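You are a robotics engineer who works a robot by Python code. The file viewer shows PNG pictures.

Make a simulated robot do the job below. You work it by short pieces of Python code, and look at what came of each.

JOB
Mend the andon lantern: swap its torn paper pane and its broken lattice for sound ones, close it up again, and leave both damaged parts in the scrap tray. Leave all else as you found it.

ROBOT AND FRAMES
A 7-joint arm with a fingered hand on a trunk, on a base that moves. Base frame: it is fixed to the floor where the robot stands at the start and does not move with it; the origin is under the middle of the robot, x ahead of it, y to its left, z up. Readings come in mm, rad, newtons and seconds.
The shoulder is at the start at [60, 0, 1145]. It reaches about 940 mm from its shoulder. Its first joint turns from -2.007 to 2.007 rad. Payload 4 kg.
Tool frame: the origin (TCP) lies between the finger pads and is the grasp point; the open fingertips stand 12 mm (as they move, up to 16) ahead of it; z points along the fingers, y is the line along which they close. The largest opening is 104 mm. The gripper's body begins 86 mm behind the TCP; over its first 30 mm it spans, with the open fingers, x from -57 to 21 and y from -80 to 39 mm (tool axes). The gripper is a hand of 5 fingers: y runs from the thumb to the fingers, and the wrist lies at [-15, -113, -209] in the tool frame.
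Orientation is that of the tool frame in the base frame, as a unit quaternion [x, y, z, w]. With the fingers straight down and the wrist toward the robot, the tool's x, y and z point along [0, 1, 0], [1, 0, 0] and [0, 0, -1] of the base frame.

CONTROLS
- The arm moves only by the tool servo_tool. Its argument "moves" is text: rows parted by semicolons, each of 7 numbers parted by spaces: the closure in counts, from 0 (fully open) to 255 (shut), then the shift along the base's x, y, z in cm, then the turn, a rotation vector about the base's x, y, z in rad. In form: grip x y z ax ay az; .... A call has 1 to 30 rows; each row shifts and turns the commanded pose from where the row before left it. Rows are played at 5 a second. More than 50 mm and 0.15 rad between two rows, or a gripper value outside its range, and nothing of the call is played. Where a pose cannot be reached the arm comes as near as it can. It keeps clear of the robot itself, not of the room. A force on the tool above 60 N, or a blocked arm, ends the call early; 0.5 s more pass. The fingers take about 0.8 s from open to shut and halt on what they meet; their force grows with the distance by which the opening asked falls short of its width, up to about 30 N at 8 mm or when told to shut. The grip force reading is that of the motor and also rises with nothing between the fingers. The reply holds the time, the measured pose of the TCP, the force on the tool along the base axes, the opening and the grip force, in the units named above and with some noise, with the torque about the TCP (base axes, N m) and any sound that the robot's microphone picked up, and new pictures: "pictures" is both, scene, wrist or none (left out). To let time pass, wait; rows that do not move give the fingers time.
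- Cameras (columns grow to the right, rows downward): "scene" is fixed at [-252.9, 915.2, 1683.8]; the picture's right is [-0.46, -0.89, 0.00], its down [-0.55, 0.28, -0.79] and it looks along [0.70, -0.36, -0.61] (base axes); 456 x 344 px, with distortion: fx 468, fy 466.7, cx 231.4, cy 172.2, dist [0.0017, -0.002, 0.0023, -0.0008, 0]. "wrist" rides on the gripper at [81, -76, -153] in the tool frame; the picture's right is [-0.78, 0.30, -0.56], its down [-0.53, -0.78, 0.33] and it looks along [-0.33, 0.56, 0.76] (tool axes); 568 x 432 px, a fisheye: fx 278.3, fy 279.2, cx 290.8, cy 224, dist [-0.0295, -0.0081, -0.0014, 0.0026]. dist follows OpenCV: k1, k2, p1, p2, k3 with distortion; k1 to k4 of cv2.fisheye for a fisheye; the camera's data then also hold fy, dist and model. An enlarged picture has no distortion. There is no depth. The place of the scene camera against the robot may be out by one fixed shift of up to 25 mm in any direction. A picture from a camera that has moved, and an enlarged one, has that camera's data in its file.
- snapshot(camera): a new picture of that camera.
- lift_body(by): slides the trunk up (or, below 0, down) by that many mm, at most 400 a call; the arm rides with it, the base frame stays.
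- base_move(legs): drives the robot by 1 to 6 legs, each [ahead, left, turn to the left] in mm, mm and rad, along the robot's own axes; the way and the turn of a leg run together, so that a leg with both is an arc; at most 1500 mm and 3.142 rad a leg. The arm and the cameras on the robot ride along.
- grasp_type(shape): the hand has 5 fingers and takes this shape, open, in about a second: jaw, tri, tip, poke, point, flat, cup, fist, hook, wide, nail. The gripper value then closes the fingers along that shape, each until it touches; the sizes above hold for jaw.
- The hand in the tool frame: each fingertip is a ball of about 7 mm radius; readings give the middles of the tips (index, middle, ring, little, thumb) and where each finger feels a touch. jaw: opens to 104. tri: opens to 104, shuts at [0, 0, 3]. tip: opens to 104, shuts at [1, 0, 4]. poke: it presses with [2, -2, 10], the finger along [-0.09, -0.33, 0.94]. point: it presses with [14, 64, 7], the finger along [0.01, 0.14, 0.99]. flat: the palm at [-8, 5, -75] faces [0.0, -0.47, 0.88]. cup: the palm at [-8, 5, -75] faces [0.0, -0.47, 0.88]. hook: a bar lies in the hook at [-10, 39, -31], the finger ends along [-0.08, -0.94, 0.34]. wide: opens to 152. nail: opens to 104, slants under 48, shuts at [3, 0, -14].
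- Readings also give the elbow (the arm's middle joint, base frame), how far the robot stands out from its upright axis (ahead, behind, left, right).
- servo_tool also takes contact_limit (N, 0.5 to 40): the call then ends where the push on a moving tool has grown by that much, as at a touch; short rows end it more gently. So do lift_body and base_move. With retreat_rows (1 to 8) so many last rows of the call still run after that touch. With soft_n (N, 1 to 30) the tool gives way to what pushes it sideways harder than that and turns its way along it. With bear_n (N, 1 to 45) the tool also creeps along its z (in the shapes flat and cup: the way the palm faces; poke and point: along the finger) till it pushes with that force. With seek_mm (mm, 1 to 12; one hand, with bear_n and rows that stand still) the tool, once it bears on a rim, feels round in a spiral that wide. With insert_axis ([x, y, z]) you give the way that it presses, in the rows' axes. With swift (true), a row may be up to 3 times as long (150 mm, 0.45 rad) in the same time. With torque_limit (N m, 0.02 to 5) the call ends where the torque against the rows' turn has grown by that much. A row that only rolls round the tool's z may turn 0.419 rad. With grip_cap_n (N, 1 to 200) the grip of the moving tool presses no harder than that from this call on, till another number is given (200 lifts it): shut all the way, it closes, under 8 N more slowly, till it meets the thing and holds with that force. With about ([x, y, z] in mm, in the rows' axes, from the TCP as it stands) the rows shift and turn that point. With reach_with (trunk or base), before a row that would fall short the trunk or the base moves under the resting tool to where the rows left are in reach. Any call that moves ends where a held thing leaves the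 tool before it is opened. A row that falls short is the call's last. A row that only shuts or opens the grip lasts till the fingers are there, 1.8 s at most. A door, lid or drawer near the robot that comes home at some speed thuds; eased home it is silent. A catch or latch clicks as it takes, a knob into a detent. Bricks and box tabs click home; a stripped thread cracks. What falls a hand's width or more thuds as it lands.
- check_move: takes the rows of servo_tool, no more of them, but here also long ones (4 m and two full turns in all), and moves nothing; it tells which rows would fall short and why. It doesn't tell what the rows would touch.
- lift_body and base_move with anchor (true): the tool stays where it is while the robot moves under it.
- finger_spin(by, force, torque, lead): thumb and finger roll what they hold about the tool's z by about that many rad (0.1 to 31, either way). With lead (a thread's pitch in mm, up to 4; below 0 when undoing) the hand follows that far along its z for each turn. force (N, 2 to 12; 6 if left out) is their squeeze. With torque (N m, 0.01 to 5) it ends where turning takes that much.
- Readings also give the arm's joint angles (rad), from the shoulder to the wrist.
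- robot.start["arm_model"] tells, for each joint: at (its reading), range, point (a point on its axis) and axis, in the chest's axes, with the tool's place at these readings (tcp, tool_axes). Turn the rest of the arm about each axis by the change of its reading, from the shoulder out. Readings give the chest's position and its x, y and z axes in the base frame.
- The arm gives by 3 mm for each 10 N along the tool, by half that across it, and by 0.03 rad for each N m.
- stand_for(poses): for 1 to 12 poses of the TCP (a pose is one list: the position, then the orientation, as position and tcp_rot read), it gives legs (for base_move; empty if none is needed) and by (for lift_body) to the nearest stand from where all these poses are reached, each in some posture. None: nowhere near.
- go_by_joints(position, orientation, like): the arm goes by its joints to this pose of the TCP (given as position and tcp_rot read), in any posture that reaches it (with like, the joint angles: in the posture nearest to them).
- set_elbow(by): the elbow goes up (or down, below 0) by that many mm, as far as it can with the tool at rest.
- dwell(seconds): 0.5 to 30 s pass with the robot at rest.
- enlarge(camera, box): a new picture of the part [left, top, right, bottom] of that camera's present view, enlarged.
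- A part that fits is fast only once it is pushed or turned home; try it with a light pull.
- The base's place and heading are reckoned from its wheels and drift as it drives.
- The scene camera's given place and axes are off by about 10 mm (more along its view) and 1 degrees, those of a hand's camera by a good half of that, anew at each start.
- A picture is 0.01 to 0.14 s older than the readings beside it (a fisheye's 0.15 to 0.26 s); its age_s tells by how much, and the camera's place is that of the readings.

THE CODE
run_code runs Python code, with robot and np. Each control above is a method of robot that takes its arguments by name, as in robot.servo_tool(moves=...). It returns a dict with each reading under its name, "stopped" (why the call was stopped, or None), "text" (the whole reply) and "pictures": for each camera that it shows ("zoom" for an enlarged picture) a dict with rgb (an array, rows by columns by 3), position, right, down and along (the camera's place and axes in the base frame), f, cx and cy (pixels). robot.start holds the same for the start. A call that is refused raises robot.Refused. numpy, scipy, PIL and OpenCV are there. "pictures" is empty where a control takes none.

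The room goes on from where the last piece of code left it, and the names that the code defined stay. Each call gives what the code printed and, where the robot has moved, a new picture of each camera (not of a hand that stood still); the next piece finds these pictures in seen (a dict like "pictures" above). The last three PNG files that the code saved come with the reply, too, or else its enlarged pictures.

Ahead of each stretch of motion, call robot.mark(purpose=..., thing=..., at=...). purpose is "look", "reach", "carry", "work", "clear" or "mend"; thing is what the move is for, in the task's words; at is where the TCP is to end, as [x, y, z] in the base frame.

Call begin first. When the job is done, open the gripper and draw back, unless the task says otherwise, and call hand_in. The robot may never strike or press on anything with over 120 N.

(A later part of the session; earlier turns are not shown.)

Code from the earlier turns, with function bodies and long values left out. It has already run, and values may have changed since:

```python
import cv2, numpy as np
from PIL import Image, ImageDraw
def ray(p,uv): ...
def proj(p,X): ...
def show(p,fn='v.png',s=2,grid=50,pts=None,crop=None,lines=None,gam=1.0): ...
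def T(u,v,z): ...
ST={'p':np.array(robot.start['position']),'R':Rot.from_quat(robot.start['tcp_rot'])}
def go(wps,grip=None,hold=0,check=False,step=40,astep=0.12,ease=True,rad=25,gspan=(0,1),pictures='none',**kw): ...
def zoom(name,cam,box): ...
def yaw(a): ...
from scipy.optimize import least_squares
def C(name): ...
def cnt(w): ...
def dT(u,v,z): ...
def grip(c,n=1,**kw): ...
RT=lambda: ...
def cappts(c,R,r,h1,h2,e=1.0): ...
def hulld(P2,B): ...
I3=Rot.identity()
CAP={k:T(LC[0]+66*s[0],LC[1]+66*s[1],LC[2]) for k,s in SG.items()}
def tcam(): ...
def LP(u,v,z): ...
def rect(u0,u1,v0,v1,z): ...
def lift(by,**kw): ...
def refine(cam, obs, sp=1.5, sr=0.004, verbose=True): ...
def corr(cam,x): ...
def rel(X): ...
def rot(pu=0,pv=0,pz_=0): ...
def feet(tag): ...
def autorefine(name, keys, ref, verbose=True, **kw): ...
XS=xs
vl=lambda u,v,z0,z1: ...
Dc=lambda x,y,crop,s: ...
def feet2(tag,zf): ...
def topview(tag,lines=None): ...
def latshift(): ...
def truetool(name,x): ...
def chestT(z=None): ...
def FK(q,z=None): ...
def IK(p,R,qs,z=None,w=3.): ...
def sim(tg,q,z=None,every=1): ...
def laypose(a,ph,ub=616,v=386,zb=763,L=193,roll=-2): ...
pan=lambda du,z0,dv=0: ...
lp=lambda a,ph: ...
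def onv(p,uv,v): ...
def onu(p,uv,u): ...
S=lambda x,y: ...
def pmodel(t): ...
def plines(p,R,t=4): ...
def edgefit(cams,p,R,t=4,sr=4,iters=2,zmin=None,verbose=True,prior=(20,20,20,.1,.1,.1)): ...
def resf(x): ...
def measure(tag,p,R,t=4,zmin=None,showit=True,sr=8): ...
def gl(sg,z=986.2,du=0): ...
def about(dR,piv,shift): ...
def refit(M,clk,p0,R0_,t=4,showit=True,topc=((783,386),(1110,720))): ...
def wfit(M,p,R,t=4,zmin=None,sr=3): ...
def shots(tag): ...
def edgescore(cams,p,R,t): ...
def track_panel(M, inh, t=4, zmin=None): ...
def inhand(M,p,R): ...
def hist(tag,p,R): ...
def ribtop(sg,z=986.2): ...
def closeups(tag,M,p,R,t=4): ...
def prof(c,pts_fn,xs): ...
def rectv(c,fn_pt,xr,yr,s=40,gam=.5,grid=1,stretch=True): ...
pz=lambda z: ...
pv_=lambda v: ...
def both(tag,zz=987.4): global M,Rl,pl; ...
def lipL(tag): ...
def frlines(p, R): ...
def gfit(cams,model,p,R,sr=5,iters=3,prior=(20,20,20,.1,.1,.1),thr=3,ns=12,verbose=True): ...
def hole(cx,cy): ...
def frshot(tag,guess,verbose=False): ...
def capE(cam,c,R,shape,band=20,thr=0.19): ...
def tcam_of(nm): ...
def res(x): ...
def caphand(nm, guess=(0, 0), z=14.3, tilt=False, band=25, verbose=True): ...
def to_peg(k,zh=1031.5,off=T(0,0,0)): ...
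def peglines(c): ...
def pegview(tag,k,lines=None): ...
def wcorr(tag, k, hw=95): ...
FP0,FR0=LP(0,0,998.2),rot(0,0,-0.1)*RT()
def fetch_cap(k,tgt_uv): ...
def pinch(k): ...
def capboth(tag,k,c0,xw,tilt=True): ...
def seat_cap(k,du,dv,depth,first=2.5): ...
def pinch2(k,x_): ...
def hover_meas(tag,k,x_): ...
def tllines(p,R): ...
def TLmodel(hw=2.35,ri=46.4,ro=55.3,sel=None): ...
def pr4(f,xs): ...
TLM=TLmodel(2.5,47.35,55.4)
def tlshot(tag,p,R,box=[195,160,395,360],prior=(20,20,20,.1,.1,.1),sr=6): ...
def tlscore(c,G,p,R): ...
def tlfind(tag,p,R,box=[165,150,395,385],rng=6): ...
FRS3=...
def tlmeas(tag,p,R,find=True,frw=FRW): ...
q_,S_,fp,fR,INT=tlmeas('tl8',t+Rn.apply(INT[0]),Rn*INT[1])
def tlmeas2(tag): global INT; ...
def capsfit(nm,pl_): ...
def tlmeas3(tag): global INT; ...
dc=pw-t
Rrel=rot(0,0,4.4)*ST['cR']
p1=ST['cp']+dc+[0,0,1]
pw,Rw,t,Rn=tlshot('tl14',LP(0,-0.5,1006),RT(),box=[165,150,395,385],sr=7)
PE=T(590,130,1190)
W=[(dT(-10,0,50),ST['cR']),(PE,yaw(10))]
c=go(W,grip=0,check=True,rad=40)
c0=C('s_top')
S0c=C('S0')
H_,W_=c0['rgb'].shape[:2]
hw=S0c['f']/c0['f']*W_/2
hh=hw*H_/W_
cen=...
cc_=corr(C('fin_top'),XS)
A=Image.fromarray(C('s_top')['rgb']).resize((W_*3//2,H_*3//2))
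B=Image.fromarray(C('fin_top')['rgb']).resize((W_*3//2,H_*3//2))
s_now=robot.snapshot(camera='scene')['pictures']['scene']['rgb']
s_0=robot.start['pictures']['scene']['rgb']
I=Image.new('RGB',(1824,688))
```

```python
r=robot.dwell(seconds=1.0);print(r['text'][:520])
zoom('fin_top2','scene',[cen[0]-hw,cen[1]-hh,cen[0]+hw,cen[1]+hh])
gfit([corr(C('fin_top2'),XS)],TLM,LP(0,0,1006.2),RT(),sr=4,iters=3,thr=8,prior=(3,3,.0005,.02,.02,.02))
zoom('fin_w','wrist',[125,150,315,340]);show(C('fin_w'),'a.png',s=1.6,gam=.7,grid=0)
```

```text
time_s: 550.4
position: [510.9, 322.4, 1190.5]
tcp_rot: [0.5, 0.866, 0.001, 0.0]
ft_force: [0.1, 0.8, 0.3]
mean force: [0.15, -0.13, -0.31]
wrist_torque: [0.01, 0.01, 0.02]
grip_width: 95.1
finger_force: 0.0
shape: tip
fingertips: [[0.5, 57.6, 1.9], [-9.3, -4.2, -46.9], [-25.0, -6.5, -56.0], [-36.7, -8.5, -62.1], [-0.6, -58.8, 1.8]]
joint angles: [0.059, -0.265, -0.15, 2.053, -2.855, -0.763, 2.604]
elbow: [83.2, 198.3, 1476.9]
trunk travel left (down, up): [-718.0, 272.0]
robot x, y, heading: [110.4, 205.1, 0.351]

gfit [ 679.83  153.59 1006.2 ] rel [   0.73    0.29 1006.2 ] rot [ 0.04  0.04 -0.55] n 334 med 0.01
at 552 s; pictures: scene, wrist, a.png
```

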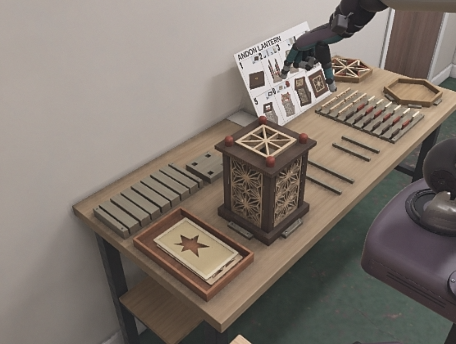

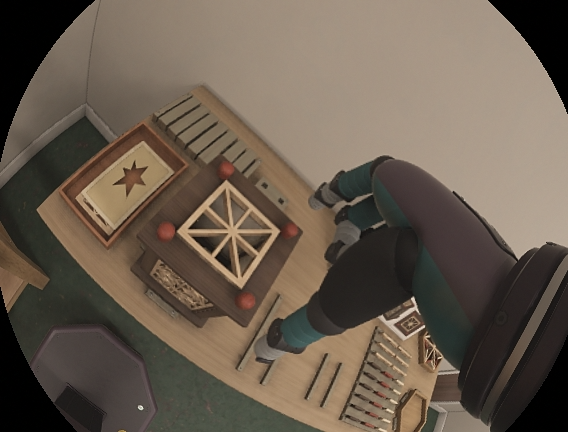

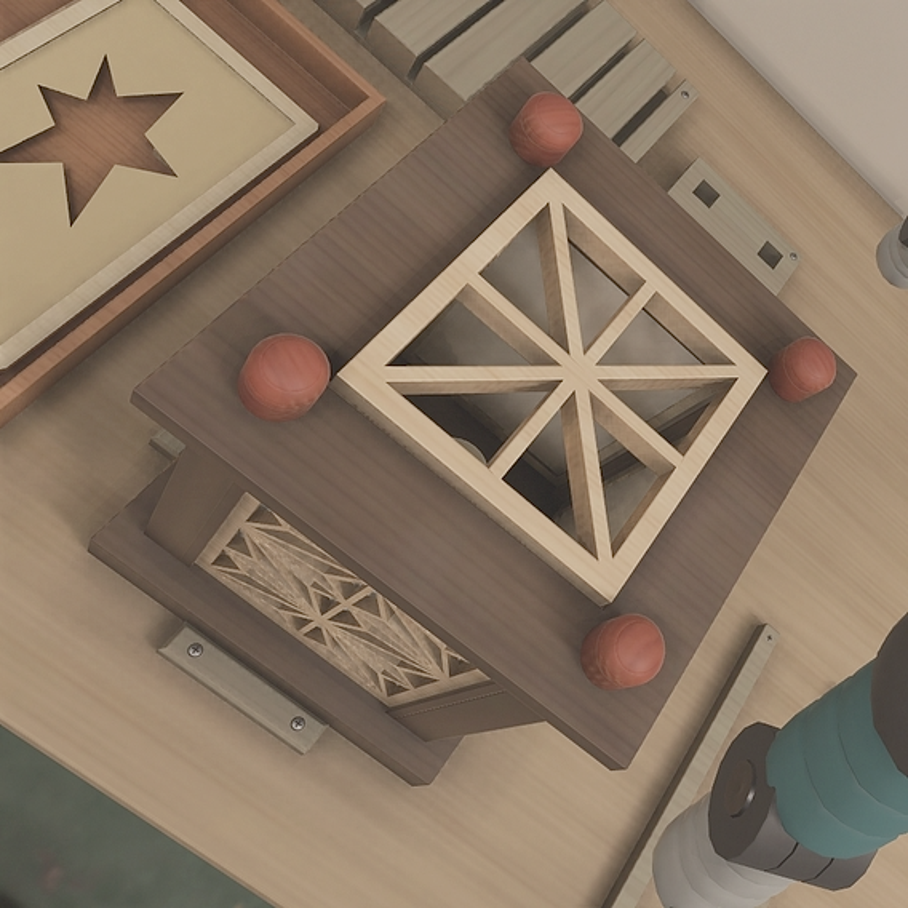

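Request:
hand_in()

```text
Handed in.
```

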